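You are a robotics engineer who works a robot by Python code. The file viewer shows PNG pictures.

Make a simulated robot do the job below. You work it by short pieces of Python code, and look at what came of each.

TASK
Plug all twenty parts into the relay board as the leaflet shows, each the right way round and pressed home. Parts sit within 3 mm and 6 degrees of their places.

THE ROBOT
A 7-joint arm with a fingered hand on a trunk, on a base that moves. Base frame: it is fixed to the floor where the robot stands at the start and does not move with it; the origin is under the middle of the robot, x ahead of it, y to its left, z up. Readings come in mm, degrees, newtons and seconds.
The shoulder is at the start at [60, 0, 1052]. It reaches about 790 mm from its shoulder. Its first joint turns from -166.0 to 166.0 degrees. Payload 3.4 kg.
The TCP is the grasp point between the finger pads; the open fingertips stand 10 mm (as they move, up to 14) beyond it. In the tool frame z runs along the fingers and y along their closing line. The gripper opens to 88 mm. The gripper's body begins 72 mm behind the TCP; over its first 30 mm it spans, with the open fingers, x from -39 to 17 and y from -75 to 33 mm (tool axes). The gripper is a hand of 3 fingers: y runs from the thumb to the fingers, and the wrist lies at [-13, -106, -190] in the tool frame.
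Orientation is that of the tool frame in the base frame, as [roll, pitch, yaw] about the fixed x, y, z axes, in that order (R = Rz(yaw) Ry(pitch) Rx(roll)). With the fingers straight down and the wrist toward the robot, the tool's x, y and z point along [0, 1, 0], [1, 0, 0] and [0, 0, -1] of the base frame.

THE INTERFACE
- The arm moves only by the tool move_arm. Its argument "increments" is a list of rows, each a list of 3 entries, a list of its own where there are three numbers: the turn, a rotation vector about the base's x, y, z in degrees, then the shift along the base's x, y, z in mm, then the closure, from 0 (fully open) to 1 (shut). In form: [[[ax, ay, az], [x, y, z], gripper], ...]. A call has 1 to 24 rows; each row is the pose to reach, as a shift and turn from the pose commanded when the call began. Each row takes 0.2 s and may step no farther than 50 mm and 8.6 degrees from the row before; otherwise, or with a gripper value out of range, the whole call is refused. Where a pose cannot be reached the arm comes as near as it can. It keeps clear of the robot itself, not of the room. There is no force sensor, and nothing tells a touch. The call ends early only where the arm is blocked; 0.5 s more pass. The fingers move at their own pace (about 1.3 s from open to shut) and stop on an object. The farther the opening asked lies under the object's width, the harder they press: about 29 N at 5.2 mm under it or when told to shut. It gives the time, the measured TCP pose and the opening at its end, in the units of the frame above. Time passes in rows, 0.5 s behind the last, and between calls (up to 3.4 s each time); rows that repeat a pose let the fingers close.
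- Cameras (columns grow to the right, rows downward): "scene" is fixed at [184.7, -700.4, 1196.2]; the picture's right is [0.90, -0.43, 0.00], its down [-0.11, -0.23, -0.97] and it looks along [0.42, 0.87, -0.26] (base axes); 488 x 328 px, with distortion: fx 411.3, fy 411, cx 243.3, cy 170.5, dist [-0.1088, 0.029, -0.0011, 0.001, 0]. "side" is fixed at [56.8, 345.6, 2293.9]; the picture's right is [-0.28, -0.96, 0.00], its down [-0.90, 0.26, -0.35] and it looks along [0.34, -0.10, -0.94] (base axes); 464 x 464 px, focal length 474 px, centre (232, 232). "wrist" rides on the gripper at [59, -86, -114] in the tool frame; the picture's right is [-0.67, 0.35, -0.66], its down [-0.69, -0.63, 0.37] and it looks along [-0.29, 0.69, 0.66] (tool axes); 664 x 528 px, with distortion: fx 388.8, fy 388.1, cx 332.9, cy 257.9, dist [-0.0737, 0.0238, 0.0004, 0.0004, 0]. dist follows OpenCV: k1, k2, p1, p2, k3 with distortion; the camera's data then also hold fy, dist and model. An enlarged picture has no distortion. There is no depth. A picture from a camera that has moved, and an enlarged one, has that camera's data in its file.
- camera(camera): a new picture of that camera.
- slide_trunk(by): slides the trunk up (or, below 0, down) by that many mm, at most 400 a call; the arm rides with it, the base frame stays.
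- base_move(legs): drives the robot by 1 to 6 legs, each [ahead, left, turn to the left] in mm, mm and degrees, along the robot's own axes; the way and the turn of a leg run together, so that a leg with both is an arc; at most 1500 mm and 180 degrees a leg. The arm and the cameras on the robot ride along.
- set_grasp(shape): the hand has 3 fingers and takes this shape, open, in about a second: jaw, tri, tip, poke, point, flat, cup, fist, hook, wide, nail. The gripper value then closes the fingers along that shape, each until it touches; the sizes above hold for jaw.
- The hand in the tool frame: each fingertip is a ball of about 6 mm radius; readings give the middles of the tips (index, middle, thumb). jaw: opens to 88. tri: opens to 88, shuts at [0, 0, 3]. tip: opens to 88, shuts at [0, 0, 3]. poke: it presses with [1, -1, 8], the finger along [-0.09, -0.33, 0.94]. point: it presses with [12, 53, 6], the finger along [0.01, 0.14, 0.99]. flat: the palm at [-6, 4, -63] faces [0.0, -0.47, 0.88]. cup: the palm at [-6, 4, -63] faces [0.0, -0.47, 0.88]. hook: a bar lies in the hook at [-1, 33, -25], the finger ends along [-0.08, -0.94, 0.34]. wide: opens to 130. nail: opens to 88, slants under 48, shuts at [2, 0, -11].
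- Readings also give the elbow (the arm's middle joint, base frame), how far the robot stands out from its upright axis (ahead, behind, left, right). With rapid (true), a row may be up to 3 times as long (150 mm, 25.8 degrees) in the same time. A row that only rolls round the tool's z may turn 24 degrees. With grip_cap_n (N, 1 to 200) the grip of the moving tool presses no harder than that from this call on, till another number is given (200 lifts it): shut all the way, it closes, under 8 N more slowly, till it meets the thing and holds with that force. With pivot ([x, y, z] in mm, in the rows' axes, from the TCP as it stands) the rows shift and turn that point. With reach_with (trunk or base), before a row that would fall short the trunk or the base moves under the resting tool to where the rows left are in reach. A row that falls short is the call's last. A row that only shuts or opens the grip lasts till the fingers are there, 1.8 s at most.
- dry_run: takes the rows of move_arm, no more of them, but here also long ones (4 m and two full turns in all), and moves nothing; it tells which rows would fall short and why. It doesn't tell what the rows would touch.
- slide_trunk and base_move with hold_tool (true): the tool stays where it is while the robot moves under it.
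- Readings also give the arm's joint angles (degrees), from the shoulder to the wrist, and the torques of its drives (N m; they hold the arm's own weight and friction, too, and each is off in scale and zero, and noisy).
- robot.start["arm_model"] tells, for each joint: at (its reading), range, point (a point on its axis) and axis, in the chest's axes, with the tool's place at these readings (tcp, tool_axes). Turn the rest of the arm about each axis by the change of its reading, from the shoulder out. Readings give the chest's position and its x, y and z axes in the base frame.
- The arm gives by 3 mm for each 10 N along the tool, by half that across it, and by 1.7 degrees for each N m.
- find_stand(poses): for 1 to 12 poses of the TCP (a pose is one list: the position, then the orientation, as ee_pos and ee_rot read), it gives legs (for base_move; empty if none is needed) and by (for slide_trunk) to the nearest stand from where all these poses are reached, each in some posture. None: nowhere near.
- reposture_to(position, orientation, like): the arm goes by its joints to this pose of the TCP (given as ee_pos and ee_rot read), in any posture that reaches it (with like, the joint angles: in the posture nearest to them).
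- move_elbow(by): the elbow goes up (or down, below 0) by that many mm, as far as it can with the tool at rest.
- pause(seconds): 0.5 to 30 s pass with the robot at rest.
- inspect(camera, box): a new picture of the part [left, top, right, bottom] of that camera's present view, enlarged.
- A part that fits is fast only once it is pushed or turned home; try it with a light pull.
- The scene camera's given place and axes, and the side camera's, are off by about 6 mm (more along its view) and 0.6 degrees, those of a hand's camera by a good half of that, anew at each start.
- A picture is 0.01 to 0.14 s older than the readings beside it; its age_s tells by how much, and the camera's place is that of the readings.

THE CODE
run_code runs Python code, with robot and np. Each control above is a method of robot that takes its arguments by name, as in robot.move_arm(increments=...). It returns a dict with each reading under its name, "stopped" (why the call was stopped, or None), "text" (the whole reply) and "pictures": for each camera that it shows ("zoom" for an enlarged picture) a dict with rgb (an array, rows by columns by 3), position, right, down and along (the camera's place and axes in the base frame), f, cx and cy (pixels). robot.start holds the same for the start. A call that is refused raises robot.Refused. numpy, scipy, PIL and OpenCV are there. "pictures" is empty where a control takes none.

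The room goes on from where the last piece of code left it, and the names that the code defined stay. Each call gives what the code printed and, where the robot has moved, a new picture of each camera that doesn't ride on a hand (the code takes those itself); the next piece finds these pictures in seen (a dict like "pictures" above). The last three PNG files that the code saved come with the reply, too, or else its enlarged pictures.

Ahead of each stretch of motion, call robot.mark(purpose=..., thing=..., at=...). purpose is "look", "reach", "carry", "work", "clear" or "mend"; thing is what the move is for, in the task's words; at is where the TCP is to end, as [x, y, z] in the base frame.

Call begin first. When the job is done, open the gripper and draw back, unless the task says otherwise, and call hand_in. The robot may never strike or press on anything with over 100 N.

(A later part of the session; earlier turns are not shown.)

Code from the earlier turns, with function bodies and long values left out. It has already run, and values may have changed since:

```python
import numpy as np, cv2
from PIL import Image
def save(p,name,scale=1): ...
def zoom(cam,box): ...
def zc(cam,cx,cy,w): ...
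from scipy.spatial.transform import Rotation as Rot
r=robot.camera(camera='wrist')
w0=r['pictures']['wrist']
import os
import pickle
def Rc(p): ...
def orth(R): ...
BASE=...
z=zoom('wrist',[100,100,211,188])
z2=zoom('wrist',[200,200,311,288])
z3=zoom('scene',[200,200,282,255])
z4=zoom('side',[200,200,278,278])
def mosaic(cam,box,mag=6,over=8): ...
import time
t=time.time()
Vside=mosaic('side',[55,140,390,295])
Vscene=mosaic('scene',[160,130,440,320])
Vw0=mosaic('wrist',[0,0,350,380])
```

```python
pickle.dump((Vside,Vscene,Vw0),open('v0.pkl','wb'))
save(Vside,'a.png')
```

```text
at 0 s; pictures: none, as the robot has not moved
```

View /workdir/runs/start0/a.png

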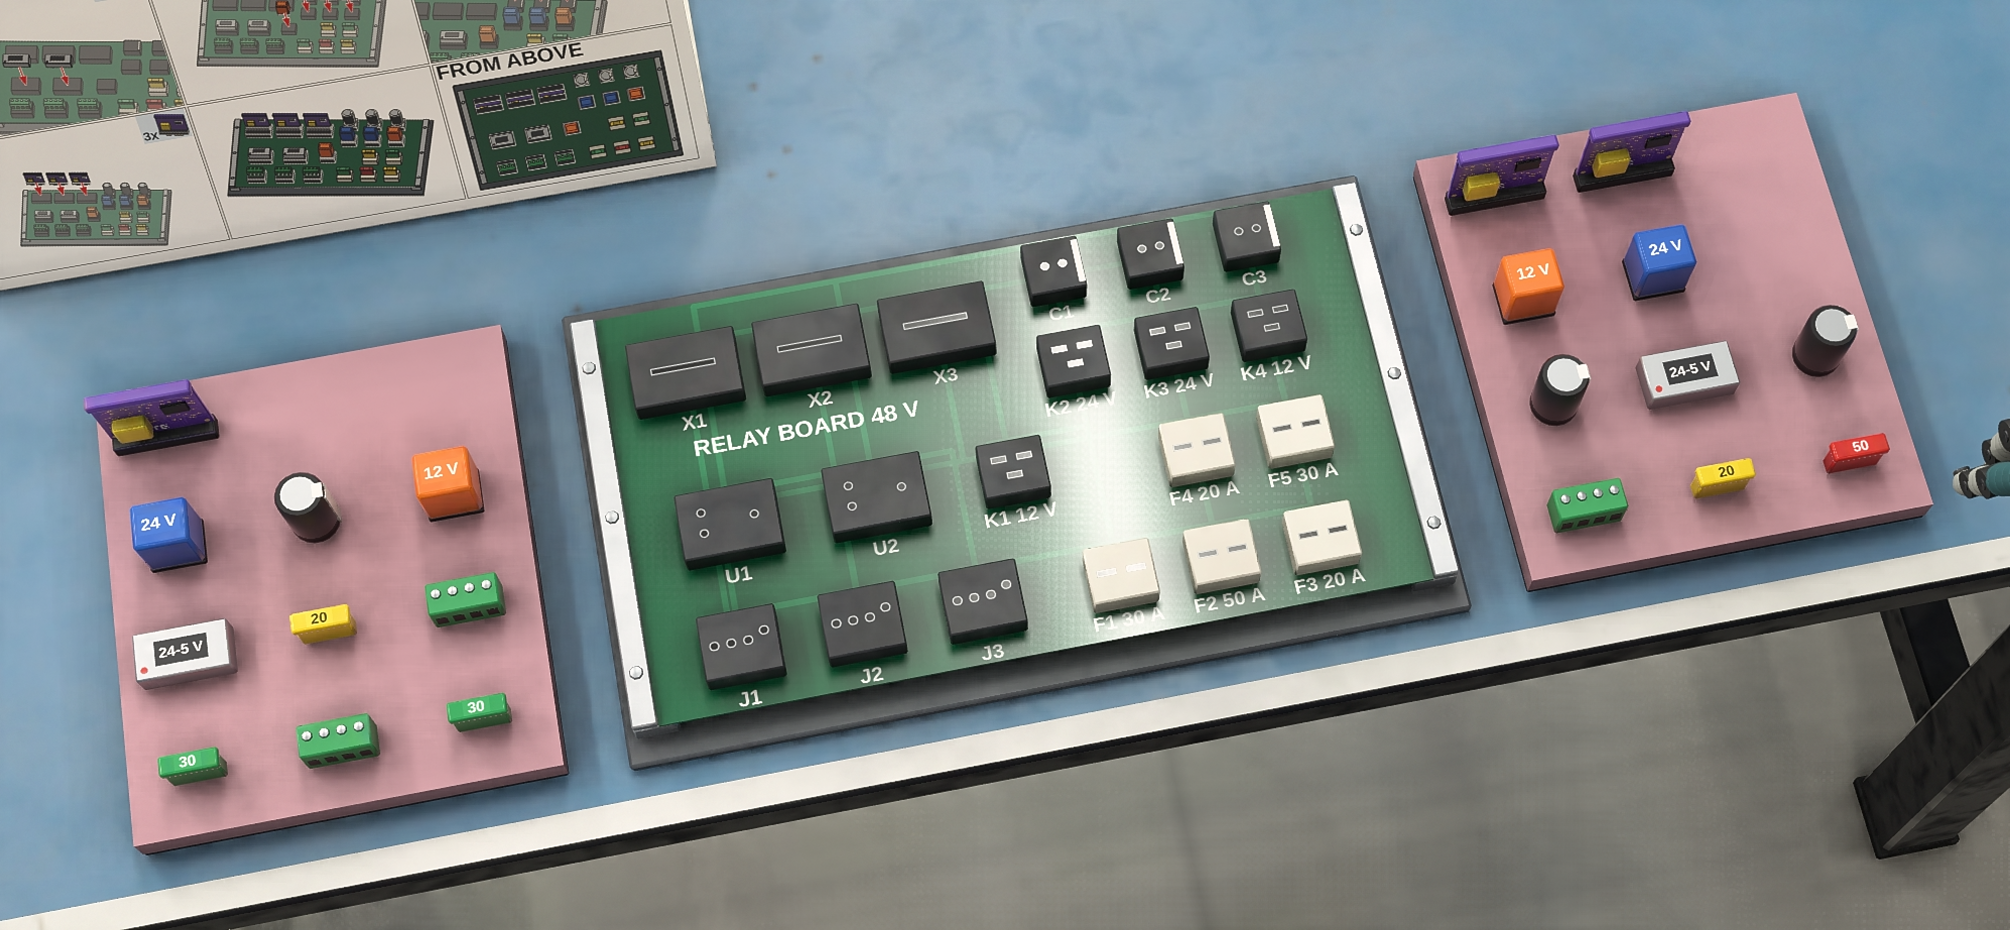

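```python
from scipy.optimize import least_squares
def proj(V,P):
    q=(np.atleast_2d(P)-V['pos'])@V['R']
    return np.stack([V['f']*q[:,0]/q[:,2]+V['cx'],V['f']*q[:,1]/q[:,2]+V['cy']],1)
def ray(V,uv):
    d=V['R']@np.array([(uv[0]-V['cx'])/V['f'],(uv[1]-V['cy'])/V['f'],1]); return d/np.linalg.norm(d)
def onz(V,uv,z):
    d=ray(V,uv); return V['pos']+d*(z-V['pos'][2])/d[2]
def tri(obs):
    A=np.zeros((3,3));b=np.zeros(3)
    for V,uv in obs:
        d=ray(V,uv);M=np.eye(3)-np.outer(d,d);A+=M;b+=M@V['pos']
    return np.linalg.solve(A,b)
w=lambda a,b:(a/0.6,b/0.6)
C={'srf':((1434,522),(567,594),w(498,677)),'srm':((1394,373),(805,558),w(699,573)),'srb':((1356,230),(1029,527),w(853,492)),
'Rfl':((1531,580),(503,687),w(502,865)),'Rfr':((1932,504),(832,1075),w(1008,1364)),'Rbr':((1797,93),(1693,884),None),'Rbl':((1416,160),None,w(974,562)),
'dotR':((1659,389),(897,723),w(911,915)),'Lfl':((134,846),(69,178),None),'Lfr':((563,765),(149,272),None),
'C3a':((1239,231),(953,437),w(755,329)),'C3b':((1256,228),(965,446),w(773,351)),'C2a':((1142,248),(884,395),w(650,208)),'C1a':((1045,266),(821,357),w(540,80)),
'F3a':((1308,535),(503,490),w(333,467)),'F3b':((1338,530),(517,504),w(376,512)),'F2a':((1208,553),(453,443),w(180,310)),
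'K4c':((1272,327),(818,458),w(653,381)),'K2c':((1075,363),(697,372),w(413,112)),
'U2c':((901,486),(490,319),None),'U1c':((754,513),(433,274),None),'J3a':((957,601),(350,347),None),'J3d':((1006,584),(380,362),None),
't1':((1565,499),(634,638),w(666,837)),'t4':((1613,490),(668,673),w(729,902)),'capR':((1833,324),(1109,783),w(1140,1071)),'capL':((298,493),(387,131),None)}
Vs0=[Vside,Vscene,Vw0]
names=list(C)
P0=np.array([tri([(V,uv) for V,uv in zip(Vs0,C[n]) if uv is not None]) for n in names])
def adj(V,x):
    V2=dict(V);V2['pos']=V['pos']+x[:3];V2['R']=Rot.from_rotvec(np.radians(x[3:6])).as_matrix()@V['R'];return V2
def res(x):
    Vs=[adj(V,x[6*i:6*i+6]) for i,V in enumerate(Vs0)];P=x[18:].reshape(-1,3);r=[]
    for j,n in enumerate(names):
        for V,uv in zip(Vs,C[n]):
            if uv is not None: r+=list(proj(V,P[j])[0]-uv)
    for i,s in enumerate([(5,.5),(5,.5),(3,.35)]):
        r+=list(x[6*i:6*i+3]/s[0])+list(x[6*i+3:6*i+6]/s[1])
    idx=[names.index(k) for k in 'C3a C3b C2a C1a F3a F3b F2a K4c K2c U2c U1c J3a J3d'.split()]
    r+=list((P[idx,2]-P[idx,2].mean())/0.3)
    idx=[names.index(k) for k in 'Rfl Rfr Rbr Rbl Lfl Lfr'.split()]
    r+=list((P[idx,2]-P[idx,2].mean())/0.3)
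    return np.array(r)
s=least_squares(res,np.r_[np.zeros(18),P0.ravel()],loss='soft_l1')
np.set_printoptions(precision=2,suppress=True,linewidth=160)
print(s.x[:18].reshape(3,6)); print(np.sqrt(np.mean(s.fun**2)),np.abs(s.fun).max())
PB=dict(zip(names,s.x[18:].reshape(-1,3)))
for n in names: print(n,PB[n])
Va=[adj(V,s.x[6*i:6*i+6]) for i,V in enumerate(Vs0)]
```

```text
[[-0.13  0.84  1.62 -0.06 -0.09  0.02]
 [ 3.56  4.22 -1.29 -0.1  -0.22  0.44]
 [-1.06 -1.67 -0.1  -0.23 -0.18 -0.54]]
0.4798812389438198 2.7821803473707973
srf [535.81  -2.17 869.08]
srm [624.87 -10.13 869.87]
srb [714.72 -17.57 869.56]
Rfl [492.36 -44.42 860.76]
Rfr [ 473.17 -267.99  860.44]
Rbr [ 731.13 -290.45  860.75]
Rbl [750.54 -66.79 860.52]
dotR [ 573.16 -143.94  875.76]
Lfl [555.8  701.93 860.6 ]
Lfr [536.4  478.55 860.72]
C3a [726.71  48.41 881.23]
C3b [725.55  38.49 881.14]
C2a [731.17 103.03 881.18]
C1a [735.62 157.76 881.25]
F3a [543.69  67.36 881.25]
F3b [541.96  51.12 881.45]
F2a [548.14 121.87 881.26]
K4c [665.62  48.51 881.31]
K2c [674.78 158.12 881.26]
U2c [630.99 268.32 881.22]
U1c [637.68 347.92 881.27]
J3a [559.27 256.85 881.08]
J3d [561.75 229.35 881.19]
t1 [524.41 -70.81 882.26]
t4 [521.95 -97.8  882.25]
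capR [ 573.01 -239.39  900.75]
capL [708.15 576.65 900.2 ]
at 0 s; pictures: none, as the robot has not moved
```

```python
a=PB['Lfl']-PB['Rfr']; yawW=np.degrees(np.arctan2(-a[0],a[1])); print(yawW)
RW=Rot.from_euler('z',yawW,degrees=True).as_matrix(); OW=np.array([645.,227.,881.2])
toW=lambda P:(np.asarray(P)-OW)@RW
toB=lambda P:np.asarray(P)@RW.T+OW
def inW(V):
    V2=dict(V);V2['pos']=toW(V['pos']);V2['R']=RW.T@V['R'];return V2
Sd,Sc,W0=[inW(V) for V in Va]
for n in names: print(n,toW(PB[n]))
def rect(V,x0,x1,y0,y1,z,s=4,grid=10):
    # picture: up = +x, left = +y
    xs=np.arange(x1,x0,-1/s);ys=np.arange(y1,y0,-1/s)
    X,Y=np.meshgrid(xs,ys,indexing='ij')
    uv=proj(V,np.stack([X.ravel(),Y.ravel(),np.full(X.size,z)],1)).reshape(*X.shape,2).astype(np.float32)
    im=cv2.remap(V['rgb'],uv[...,0],uv[...,1],cv2.INTER_CUBIC)
    if grid:
        for x in np.arange(np.ceil(x0/grid)*grid,x1,grid):
            i=int(round((x1-x)*s)); cv2.line(im,(0,i),(8,i),(255,255,0),1); cv2.putText(im,'%d'%x,(10,i+4),0,0.35,(255,255,0),1)
        for y in np.arange(np.ceil(y0/grid)*grid,y1,grid):
            j=int(round((y1-y)*s)); cv2.line(im,(j,0),(j,8),(255,255,0),1); cv2.putText(im,'%d'%y,(j-10,20),0,0.35,(255,255,0),1)
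    return im
im=rect(Sd,-130,130,-230,230,0,4,20); Image.fromarray(im).save('r1.png')
```

```text
-4.869137272508685
srf [ -89.34 -237.61  -12.12]
srm [   0.07 -237.99  -11.33]
srb [  90.23 -237.77  -11.64]
Rfl [-129.05 -283.39  -20.44]
Rfr [-129.19 -507.78  -20.76]
Rbr [ 129.74 -508.28  -20.45]
Rbl [ 130.09 -283.77  -20.68]
dotR [ -40.1  -375.7    -5.44]
Lfl [-129.19  465.65  -20.6 ]
Lfr [-129.56  241.43  -20.48]
C3a [  96.58 -171.01    0.03]
C3b [  96.26 -181.     -0.06]
C2a [  96.38 -116.21   -0.02]
C1a [ 96.17 -61.3    0.05]
F3a [ -87.39 -167.67    0.05]
F3b [ -87.74 -183.99    0.25]
F2a [ -87.59 -112.98    0.06]
K4c [  35.7  -176.09    0.11]
K2c [ 35.51 -66.11   0.06]
U2c [-17.46  39.98   0.02]
U1c [-17.55 119.86   0.07]
J3a [-87.96  22.47  -0.12]
J3d [-83.15  -4.73  -0.01]
t1 [ -94.88 -306.98    1.06]
t4 [ -95.03 -334.07    1.05]
capR [ -32.15 -470.82   19.55]
capL [ 33.25 353.75  19.  ]
at 0 s; pictures: r1.png
```

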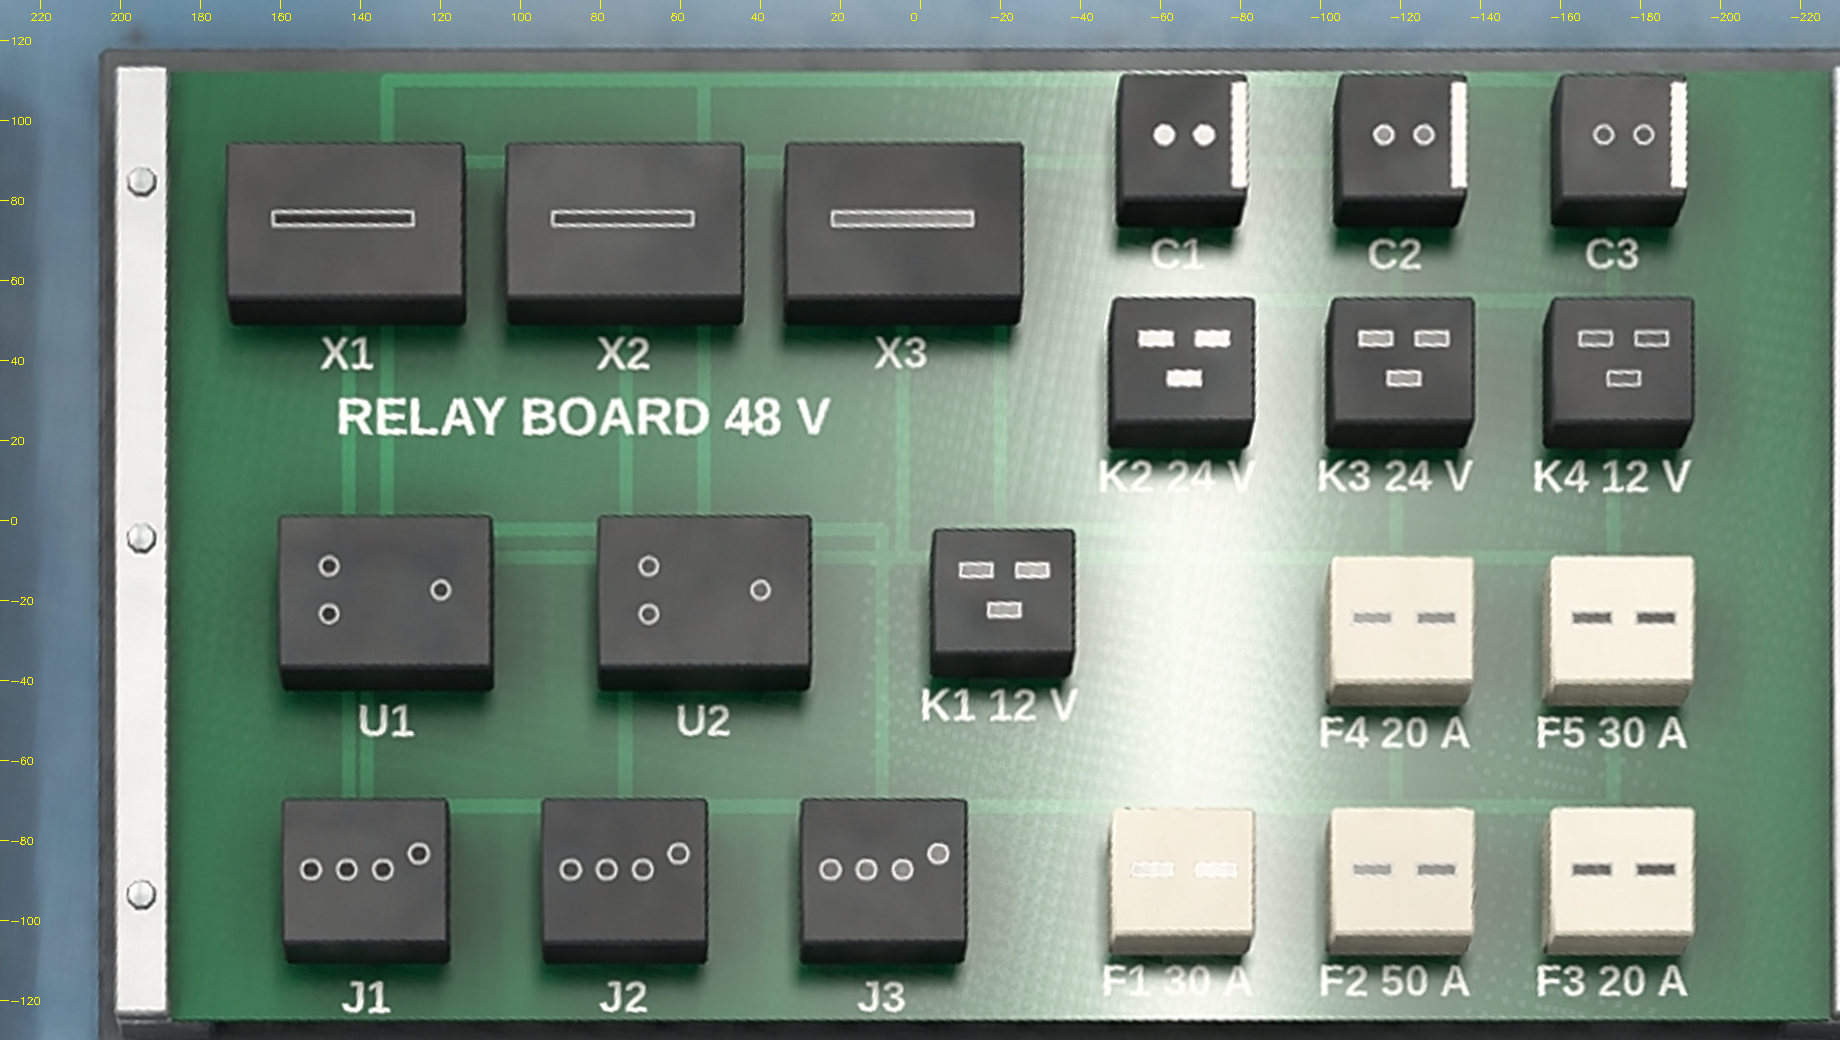

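```python
OW=toB([0.55,-21.1,0]); Sd,Sc,W0=[inW(V) for V in Va]; print(OW)
ims=[rect(W0,x-22,x+22,y-22,y+22,0,12,5) for x,y in [(40,-155),(96,-155),(-88,-155)]]
ims2=[rect(W0,x-22,x+22,y-22,y+22,z,12,5) for x,y,z in [(-97.5,-300,-0.5),(-97.5,-375,2),(-32.5,-375,-5.5)]]
Image.fromarray(np.vstack([np.hstack(ims),np.hstack(ims2)])).save('r1.png')
def crop(V,P,half,scale):
    u,v=proj(V,P)[0]; M=np.array([[scale,0,(half-u)*scale],[0,scale,(half-v)*scale]])
    return cv2.warpAffine(V['rgb'],M,(int(2*half*scale),int(2*half*scale)),flags=cv2.INTER_CUBIC)
pts=[(-97.5,-300,-10),(-97.5,-375,-10),(-32.5,-375,-12),(32.5,-375,-5),(-32.5,-450,0),(97.5,-375,5)]
ims=[crop(Sc,p,135,2.2) for p in pts]; Image.fromarray(np.vstack([np.hstack(ims[:3]),np.hstack(ims[3:])])).save('r2.png')
ims=[crop(W0,p,160,1.85) for p in pts]; Image.fromarray(np.vstack([np.hstack(ims[:3]),np.hstack(ims[3:])])).save('r3.png')
```

```text
[643.76 205.93 881.2 ]
at 0 s; pictures: r1.png, r2.png, r3.png
```

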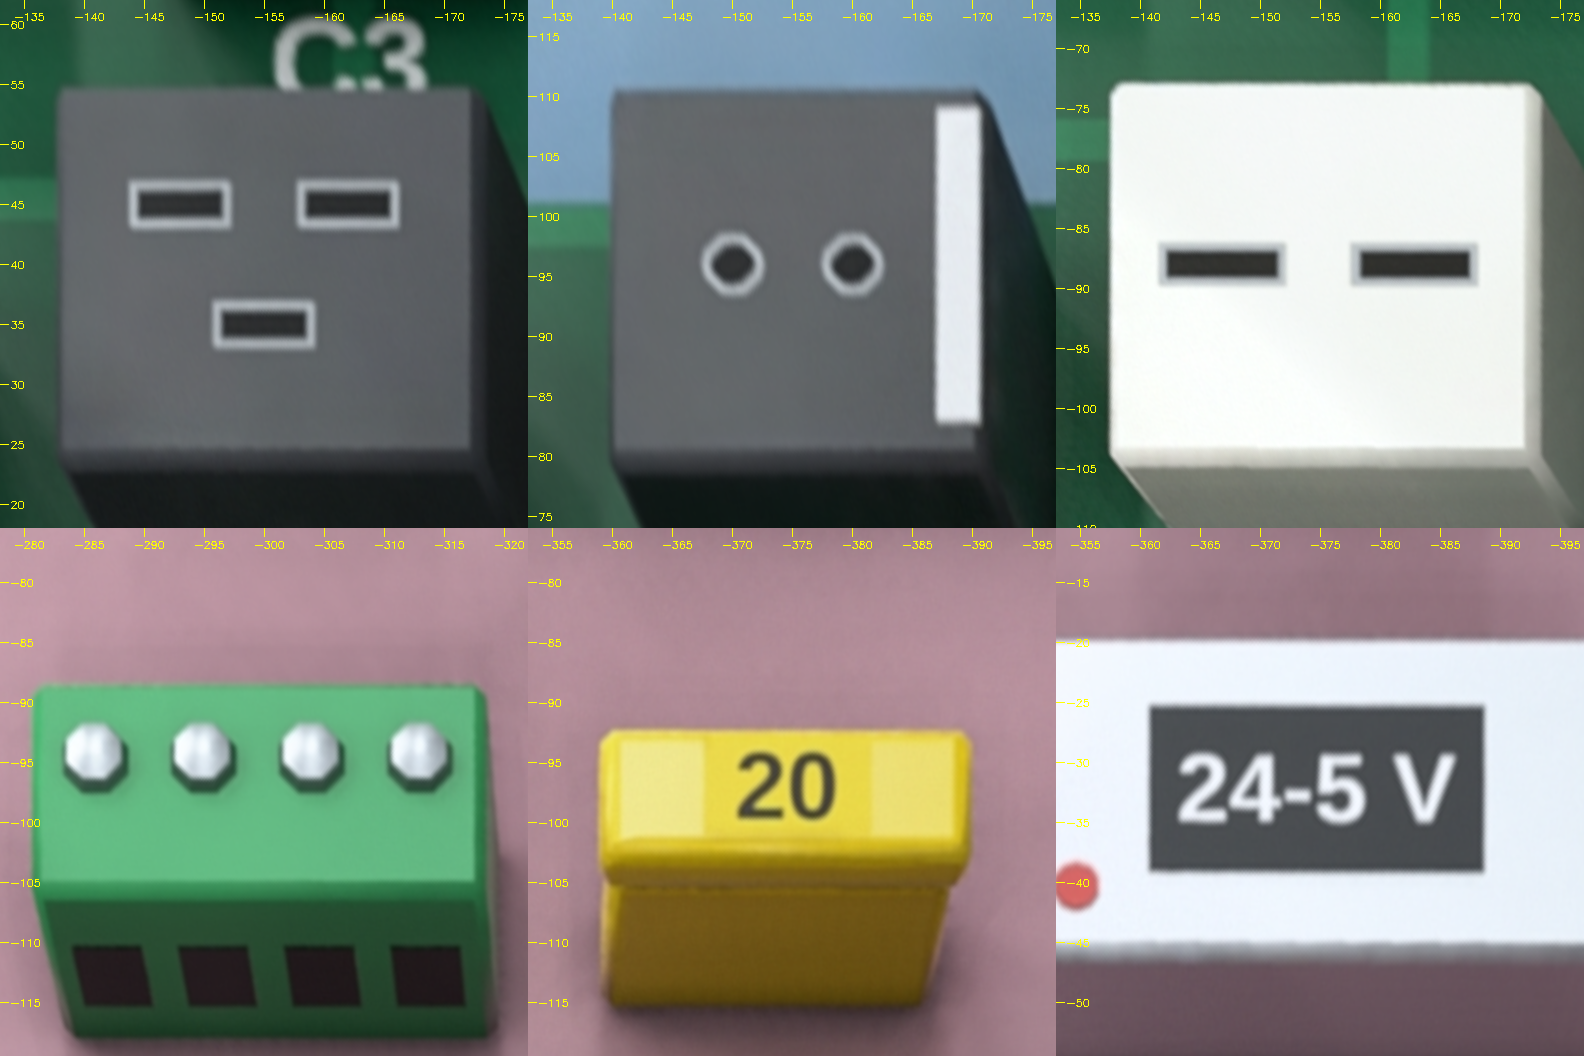

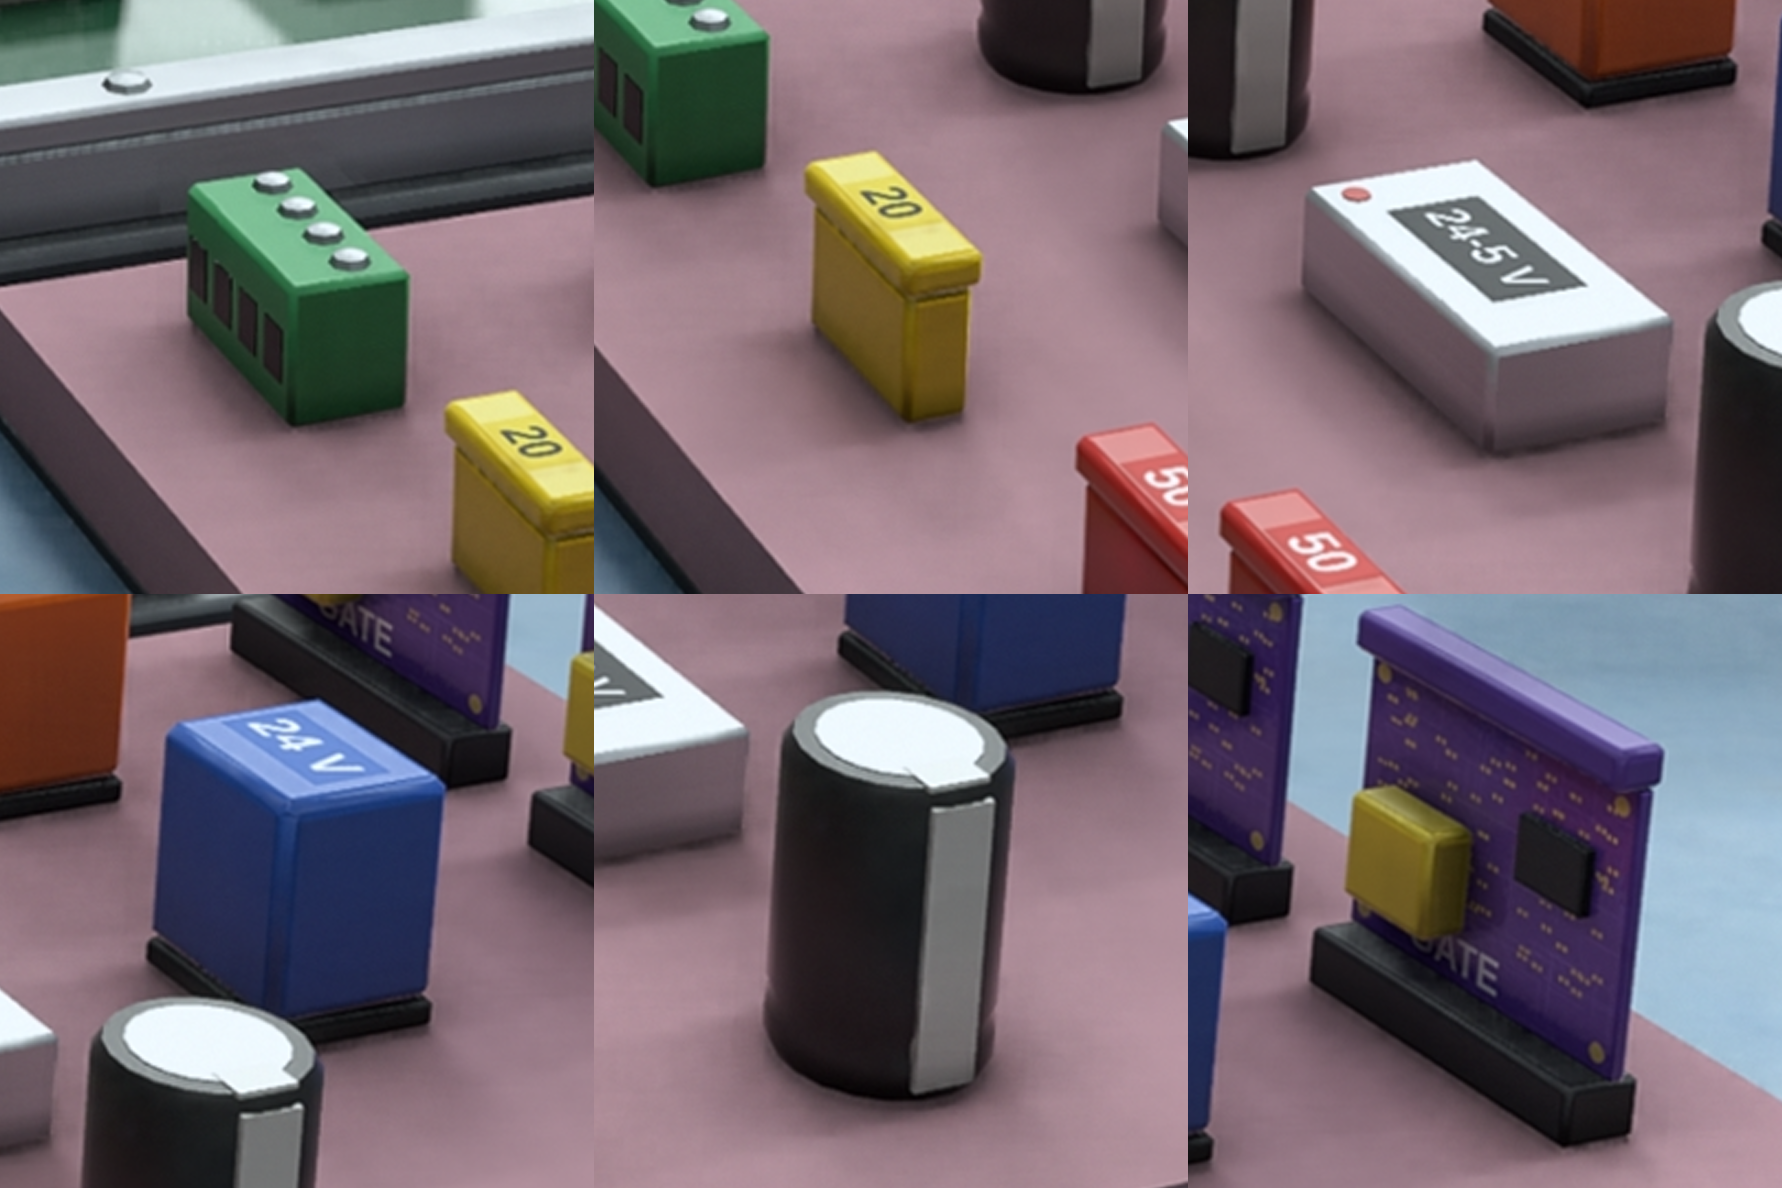

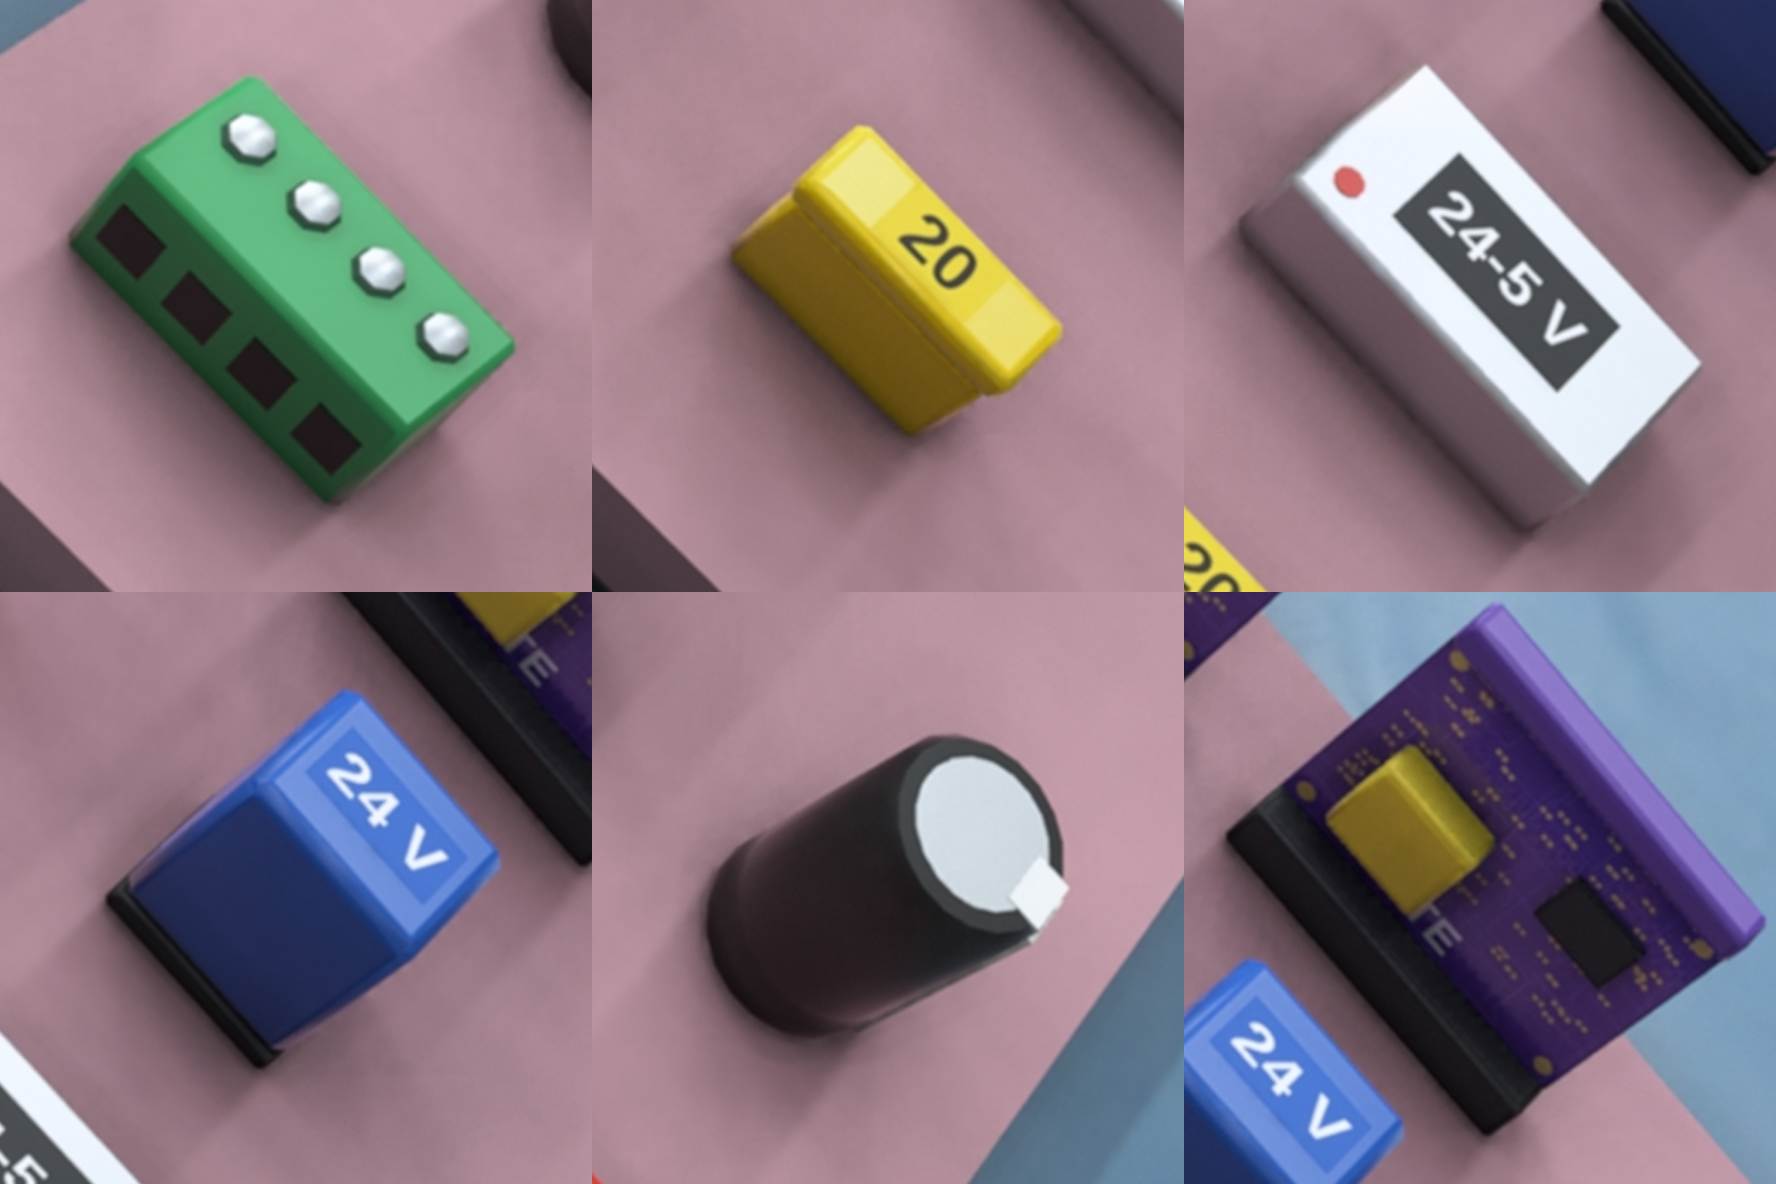

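```python
lib=r'''
import numpy as np, cv2
from scipy.spatial.transform import Rotation as Rot
from scipy.optimize import least_squares
from scipy.ndimage import map_coordinates, gaussian_filter1d
def proj(V,P):
    q=(np.atleast_2d(P)-V['pos'])@V['R']
    return np.stack([V['f']*q[:,0]/q[:,2]+V['cx'],V['f']*q[:,1]/q[:,2]+V['cy']],1)
def rv(x): return Rot.from_rotvec(np.radians(x)).as_matrix()
def tov(R): return np.degrees(Rot.from_matrix(R).as_rotvec())
NB=9
def e_box(c,h,r,cam,bottom=True,n=NB):
    c=np.asarray(c,float);h=np.asarray(h,float);Ps=[];Ts=[];ok=[]
    t=np.linspace(-1,1,n)
    for a in range(3):
        b,d=(a+1)%3,(a+2)%3
        for s1 in(-1,1):
            for s2 in(-1,1):
                p=c.copy();p[b]+=s1*(h[b]-r);p[d]+=s2*(h[d]-r)
                v=cam-p;nn=np.array([-v[d],v[b]]);nn/=np.linalg.norm(nn)
                if nn[0]*s1+nn[1]*s2<0: nn=-nn
                good=nn[0]*s1>=0 and nn[1]*s2>=0
                if not bottom and ((b==2 and s1<0) or (d==2 and s2<0)): good=False
                p[b]+=r*nn[0];p[d]+=r*nn[1]
                P=np.tile(p,(n,1));P[:,a]+=t*max(h[a]-r-0.8,0.2)
                T=np.zeros((n,3));T[:,a]=1
                o=np.full(n,good)
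                if h[a]<4: o[::2]=False
                Ps.append(P);Ts.append(T);ok.append(o)
    return np.vstack(Ps),np.vstack(Ts),np.concatenate(ok)
def e_cyl(c,R,z0,z1,r,cam,bottom=True,top=True):
    Ps=[];Ts=[];ok=[]
    v=cam[:2]-np.asarray(c[:2]);d=np.linalg.norm(v);a0=np.arctan2(v[1],v[0]);da=np.arccos(min(R/d,1))
    for s in(-1,1):
        a=a0+s*da;z=np.linspace(z0+r+1,z1-r-1,14)
        Ps.append(np.stack([c[0]+R*np.cos(a)+0*z,c[1]+R*np.sin(a)+0*z,z],1));Ts.append(np.tile([0,0,1.],(14,1)));ok.append(np.full(14,z1-z0>8))
    th=np.linspace(0,2*np.pi,36,endpoint=False);er=np.stack([np.cos(th),np.sin(th),0*th],1)
    for s,z,use in((1,z1-r,top),(-1,z0+r,bottom)):
        p=np.array([c[0],c[1],z])+(R-r)*er;v=cam-p;vr=(v*er).sum(1);n=np.stack([-v[:,2],vr],1);n/=np.linalg.norm(n,axis=1)[:,None]
        n*=np.sign(n[:,0]+s*n[:,1])[:,None]
        ok.append((n[:,0]>=0)&(s*n[:,1]>=0)&use);Ps.append(p+r*(n[:,:1]*er+n[:,1:]*[0,0,1]));Ts.append(np.stack([-er[:,1],er[:,0],0*th],1))
    return np.vstack(Ps),np.vstack(Ts),np.concatenate(ok)
def e_rect(c,ax,ha,hb,cam,sg=1,n=4,sides=(1,1,1,1)):
    c=np.asarray(c,float);a,b=[i for i in range(3) if i!=ax];Ps=[];Ts=[];ok=[];t=np.linspace(-1,1,n);k=0
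    for (i,hi,j,hj) in((a,ha,b,hb),(b,hb,a,ha)):
        for s in(-1,1):
            P=np.tile(c,(n,1));P[:,i]+=s*hi;P[:,j]+=t*max(hj-0.8,0.2);T=np.zeros((n,3));T[:,j]=1;Ps.append(P);Ts.append(T);ok.append(np.full(n,bool(sides[k])));k+=1
    v=cam-c;return np.vstack(Ps),np.vstack(Ts),np.concatenate(ok)&(sg*v[ax]/np.linalg.norm(v)>0.15)
def e_circ(c,ax,R,cam,sg=1,n=12,a0=0,a1=360):
    c=np.asarray(c,float);a,b=[i for i in range(3) if i!=ax];th=np.radians(np.linspace(a0,a1,n,endpoint=False)+(a1-a0)/n/2)
    P=np.tile(c,(n,1));P[:,a]+=R*np.cos(th);P[:,b]+=R*np.sin(th);T=np.zeros((n,3));T[:,a]=-np.sin(th);T[:,b]=np.cos(th)
    v=cam-c;return P,T,np.full(n,sg*v[ax]/np.linalg.norm(v)>0.15)
def edges(prims,cam):
    out=[];md=[]
    for p in prims:
        k=p[0];kw=dict(p[-1]) if isinstance(p[-1],dict) else {};a=p[1:-1] if isinstance(p[-1],dict) else p[1:]
        mode=kw.pop('mode',0);use=kw.pop('use',True)
        e={'box':e_box,'cyl':e_cyl,'rect':e_rect,'circ':e_circ}[k](*a,cam,**kw);out.append((e[0],e[1],e[2]&use));md.append(np.full(len(e[0]),mode))
    return [np.concatenate([o[i] for o in out]) for i in range(3)]+[np.concatenate(md)]
def hit_box(P,cam,c,h):
    d=cam-P;d=np.where(np.abs(d)<1e-9,1e-9,d);t1=(c-h-P)/d;t2=(c+h-P)/d
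    tn=np.minimum(t1,t2).max(1);tf=np.maximum(t1,t2).min(1);return (tn<tf)&(tf>0)&(tn<1)
def hit_cyl(P,cam,c,R,z0,z1):
    d=cam-P;o=P[:,:2]-np.asarray(c[:2]);A=(d[:,:2]**2).sum(1);B=(o*d[:,:2]).sum(1);Cc=(o**2).sum(1)-R*R;D=B*B-A*Cc;s=np.sqrt(np.maximum(D,0))
    ta=(z0-P[:,2])/d[:,2];tb=(z1-P[:,2])/d[:,2]
    tn=np.maximum((-B-s)/A,np.minimum(ta,tb));tf=np.minimum((-B+s)/A,np.maximum(ta,tb));return (D>0)&(tn<tf)&(tf>0)&(tn<1)
def occl(prims,P,cam,m):
    o=np.zeros(len(P),bool)
    for p in prims:
        if p[0]=='box': o|=hit_box(P,cam,np.asarray(p[1],float),np.maximum(np.asarray(p[2],float)+(m if m>0 else m-0.5*p[3]),0.05))
        elif p[0]=='cyl': mm=(m if m>0 else m-0.5*p[5]); o|=hit_cyl(P,cam,p[1],p[2]+mm,p[3]-mm,p[4]+mm)
    return o
def hit_caps(P,cam,caps):
    o=np.zeros(len(P),bool);d=P-cam;L=np.linalg.norm(d,axis=1);d=d/L[:,None]
    for a,b,ra,rb in caps:
        for t in np.linspace(0,1,max(2,int(np.linalg.norm(b-a)/3))):
            c=a+(b-a)*t-cam;s=d@c;o|=((c@c-s*s)<(ra+(rb-ra)*t)**2)&(s<L+3)
    return o
def measure(V,uv,nrm,mode,rng,sig=1.0):
    if 'g' not in V: V['g']=[cv2.GaussianBlur(V['rgb'][...,i].astype(np.float32),(0,0),0.7) for i in range(3)]
    st=0.5;n=int((rng+4)/st);s=np.arange(-n,n+1)*st;tan=np.stack([-nrm[:,1],nrm[:,0]],1)
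    prof=0
    for o in(-1.5,0,1.5):
        q=uv[:,None]+nrm[:,None]*s[None,:,None]+o*tan[:,None]
        prof=prof+np.stack([map_coordinates(g,[q[...,1],q[...,0]],order=1,mode='nearest') for g in V['g']],-1)/3
    g=np.linalg.norm(gaussian_filter1d(prof,sig/st,axis=1,order=1),axis=-1)/st
    g1=gaussian_filter1d(prof.sum(-1),sig/st,axis=1,order=1)/st/1.73
    g=np.where((mode!=0)[:,None],np.maximum(g1*mode[:,None],0),g)
    pk=np.zeros_like(g,bool);pk[:,1:-1]=(g[:,1:-1]>=g[:,:-2])&(g[:,1:-1]>g[:,2:])
    sc=np.where(pk&(np.abs(s)<=rng)[None],g*np.exp(-0.5*(s/(0.7*rng))**2)[None],0)
    i=sc.argmax(1).clip(1,len(s)-2);k=np.arange(len(uv));a,b,c=g[k,i-1],g[k,i],g[k,i+1]
    off=s[i]+st*0.5*(a-c)/np.minimum(a-2*b+c,-1e-6)
    return off,np.where(sc[k,i]>0,b,0)
def assoc(V,obj,others=(),rng=5,caps=(),thr=2.5):
    prims,R,t=obj;cam=(V['pos']-t)@R;P,T,ok,md=edges(prims,cam)
    ok=ok&~occl(prims,P,cam,-0.25);Pw=P@R.T+t
    for pr,R2,t2 in others:
        if pr is prims: continue
        ok&=~occl(pr,(Pw-t2)@R2,(V['pos']-t2)@R2,0.6)
    if len(caps): ok&=~hit_caps(Pw,V['pos'],caps)
    ok&=((Pw-V['pos'])@V['R'][:,2])>20
    uv=proj(V,Pw);H,W=V['rgb'].shape[:2];ok&=(uv[:,0]>12)&(uv[:,0]<W-12)&(uv[:,1]>12)&(uv[:,1]<H-12)
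    if 'mask' in V:
        ii=np.where(ok)[0];ok[ii]&=V['mask'][uv[ii,1].astype(int),uv[ii,0].astype(int)]
    idx=np.where(ok)[0]
    if len(idx)==0: return None
    uv=uv[idx];d=proj(V,Pw[idx]+0.1*T[idx]@R.T)-uv;d/=np.linalg.norm(d,axis=1)[:,None];nrm=np.stack([-d[:,1],d[:,0]],1)
    mode=md[idx].astype(float)
    if (mode!=0).any():
        ctr=np.concatenate([np.tile(np.asarray(p[1],float) if len(p[1])==3 else np.zeros(3),(len(edges([p],cam)[0]),1)) for p in prims])[idx]
        mode*=np.sign(((proj(V,ctr@R.T+t)-uv)*nrm).sum(1))   # +1: brighter inside
    off,st=measure(V,uv,nrm,mode,rng);k=st>thr
    if k.sum()==0: return None
    return dict(idx=idx[k],uv=(uv+nrm*off[:,None])[k],n=nrm[k],w=np.clip(st[k]/8,0.3,1),tot=len(idx))
def resid(V,obj,A):
    prims,R,t=obj;P=edges(prims,(V['pos']-t)@R)[0][A['idx']]
    return ((proj(V,P@R.T+t)-A['uv'])*A['n']).sum(1)*A['w']
def draw(V,objs,ctr,half,scale,As=None,caps=(),others=None):
    u,v=proj(V,ctr)[0];M=np.array([[scale,0,(half-u)*scale],[0,scale,(half-v)*scale]])
    im=cv2.warpAffine(V['rgb'],M,(int(2*half*scale),int(2*half*scale)),flags=cv2.INTER_CUBIC)
    for obj in objs:
        prims,R,t=obj;cam=(V['pos']-t)@R;P,T,ok,md=edges(prims,cam);ok=ok&~occl(prims,P,cam,-0.25);Pw=P@R.T+t
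        for pr,R2,t2 in (objs if others is None else others):
            if pr is not prims: ok&=~occl(pr,(Pw-t2)@R2,(V['pos']-t2)@R2,0.6)
        if len(caps): ok&=~hit_caps(Pw,V['pos'],caps)
        ok&=((Pw-V['pos'])@V['R'][:,2])>20
        for q in proj(V,Pw[ok])@M[:,:2].T+M[:,2]:
            if np.abs(q).max()<1e4: cv2.circle(im,(int(q[0]*16),int(q[1]*16)),20,(255,0,255),-1,cv2.LINE_AA,4)
    return im
'''
open('lib.py','w').write(lib); exec(lib)
D=dict(T_x=9,T_y=19,T_z=20,T_r=1.0,T_wy=3,T_wz=4.5,T_wc=8,T_wx=9.2,
 F_x=5,F_y=14.5,F_cx=5.8,F_cy=15.5,F_z0=18,F_z=23,F_r=1.0,
 U_x=13,U_y=25,U_z=15,U_r=0.8,U_lx=7,U_ly=14,U_dx=-8,U_dy=20,U_dr=1.9,U_lz=15.1,
 K_x=13,K_y=14,K_z=35,K_r=1.5,K_bx=14,K_by=15,K_bz=3,K_lx=7,K_ly=11,
 C_R=13,C_z=40,C_r=1.2,C_d=10,C_dz=40.2,C_sw=3.5,C_sy=13.5,C_ty=-10.5,C_thy=2.6,C_thx=3.4,C_tz=40.4,
 X_bx=5,X_by=27.5,X_bz=8,X_px=1.5,X_py=26,X_tx=3.5,X_ty=27.5,X_z0=51,X_z=57,X_r=1.0,X_yx=-6,X_yy=11,X_yz=23,X_yhx=4.5,X_yhy=9,X_yhz=7,X_cy=-12,X_cz=32,X_chy=7,X_chz=5,X_cx=-2.3,X_gy=22.5,X_gz0=12,X_gz1=47)
def part_prims(k,D):
    d={n[2:]:v for n,v in D.items() if n[0]==k}
    if k=='T': return [('box',(0,0,d['z']/2),(d['x'],d['y'],d['z']/2),d['r'])]+[('rect',(-d['wx'],y,d['wc']),0,d['wy'],d['wz'],dict(sg=-1,mode=-1)) for y in(-13.5,-4.5,4.5,13.5)]
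    if k=='F': return [('box',(0,0,d['z0']/2+1),(d['x'],d['y'],d['z0']/2+1),d['r']),('box',(0,0,(d['z0']+d['z'])/2),(d['cx'],d['cy'],(d['z']-d['z0'])/2),d['r'])]
    if k=='U': return [('box',(0,0,d['z']/2),(d['x'],d['y'],d['z']/2),d['r']),('rect',(0,0,d['lz']),2,d['lx'],d['ly'],dict(n=7,mode=-1)),('circ',(d['dx'],d['dy'],d['lz']),2,d['dr'],dict(mode=-1))]
    if k=='K': return [('box',(0,0,d['z']/2+0.5),(d['x'],d['y'],d['z']/2-0.5),d['r'],dict(bottom=False)),('box',(0,0,d['bz']/2),(d['bx'],d['by'],d['bz']/2),0.7)]
    if k=='C': return [('cyl',(0,0),d['R'],0,d['z'],d['r']),('circ',(0,0,d['dz']),2,d['d'],dict(n=24,a0=-60,a1=240,mode=1)),('rect',(0,d['ty'],d['tz']),2,d['thx'],d['thy'],dict(sides=(1,1,1,0),mode=1,n=3)),('rect',(0,-d['sy'],20),1,d['sw'],17,dict(sg=-1,sides=(1,1,0,0),n=10,mode=1))]
    if k=='X': return [('box',(0,0,d['bz']/2),(d['bx'],d['by'],d['bz']/2),d['r']),('box',(0,0,30),(d['px'],d['py'],24),0.5),('box',(0,0,(d['z0']+d['z'])/2),(d['tx'],d['ty'],(d['z']-d['z0'])/2),d['r']),
        ('box',(d['yx'],d['yy'],d['yz']),(d['yhx'],d['yhy'],d['yhz']),1.2),('box',(d['cx'],d['cy'],d['cz']),(0.8,d['chy'],d['chz']),0.3)]+[('circ',(-d['px'],s*d['gy'],z),0,1.5,dict(sg=-1,n=8,mode=1)) for s in(-1,1) for z in(d['gz0'],d['gz1'])]
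SD=dict(ring=2.5,kx=2.0,ky=4.25,fx=1.15,fy=4.65,xx=2.0,xy=18,h=14,sr=0.9,z=0.0,Jx=17.7,Jy=20.7,Fx=15.7,Fy=17.7,Ux=18.7,Uy=26.7,Kx=15.7,Ky=17.7,Cx=15,Cy=15.7,Xx=19,Xy=29.7,top=-0.2)
def sock_prims(k,S):
    out=[('box',(0,0,-S['h']/2+S['top']),(S[k+'x'],S[k+'y'],S['h']/2),S['sr'],dict(bottom=False))];z=0
    ring=lambda x,y:('circ',(x,y,z),2,S['ring'],dict(n=8,mode=1))
    if k=='J': out+=[ring(0,13.5),ring(0,4.5),ring(0,-4.5),ring(4,-13.5)]
    if k=='U': out+=[ring(6,14),ring(-6,14),ring(0,-14)]
    if k=='C': out+=[ring(0,5),ring(0,-5)]
    if k=='K': out+=[('rect',(x,y,z),2,S['kx'],S['ky'],dict(n=3,mode=1)) for x,y in((5,7),(5,-7),(-5,0))]
    if k=='F': out+=[('rect',(0,y,z),2,S['fx'],S['fy'],dict(n=3,mode=-1)) for y in(8,-8)]
    if k=='X': out+=[('rect',(0,0,z),2,S['xx'],S['xy'],dict(n=6,mode=1))]
    return out
SOCK=dict(J1=(-88,160),J2=(-88,95),J3=(-88,30),F1=(-88,-45),F2=(-88,-100),F3=(-88,-155),F4=(-25,-100),F5=(-25,-155),U1=(-18,155),U2=(-18,75),K1=(-18,0),K2=(40,-45),K3=(40,-100),K4=(40,-155),C1=(96,-45),C2=(96,-100),C3=(96,-155),X1=(75,165),X2=(75,95),X3=(75,25))
PART={'T_R':(-97.5,-300),'F20R':(-97.5,-375),'F50':(-97.5,-450),'C_R1':(-32.5,-300),'U_R':(-32.5,-375),'C_R2':(-32.5,-450),'K12R':(32.5,-300),'K24R':(32.5,-375),'X_R1':(97.5,-300),'X_R2':(97.5,-375),
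'F30a':(-97.5,300),'T_L1':(-97.5,375),'F30b':(-97.5,450),'T_L2':(-32.5,300),'F20L':(-32.5,375),'U_L':(-32.5,450),'K12L':(32.5,300),'C_L':(32.5,375),'K24L':(32.5,450),'X_L':(97.5,450)}
ZP=-20.5; I3=np.eye(3)
objs={n:(part_prims(n[0],D),I3,np.array([*p,ZP])) for n,p in PART.items()}
objs.update({n:(sock_prims(n[0],SD),I3,np.array([*p,0.])) for n,p in SOCK.items()})
def sheet(V,names,half,scale,fn,cols=3):
    ims=[draw(V,list(objs.values()),objs[n][2]+[0,0,{'T':10,'F':10,'U':8,'K':16,'C':20,'X':28}[n[0]] if n in PART else -5],half,scale) for n in names]
    Image.fromarray(np.vstack([np.hstack(ims[i:i+cols]) for i in range(0,len(ims),cols)])).save(fn)
six=['T_R','F20R','U_R','K24R','C_R2','X_R2']
sheet(Sc,six,135,2.0,'r2.png'); sheet(W0,six,160,1.7,'r3.png')
```

```text
at 0 s; pictures: r2.png, r3.png
```

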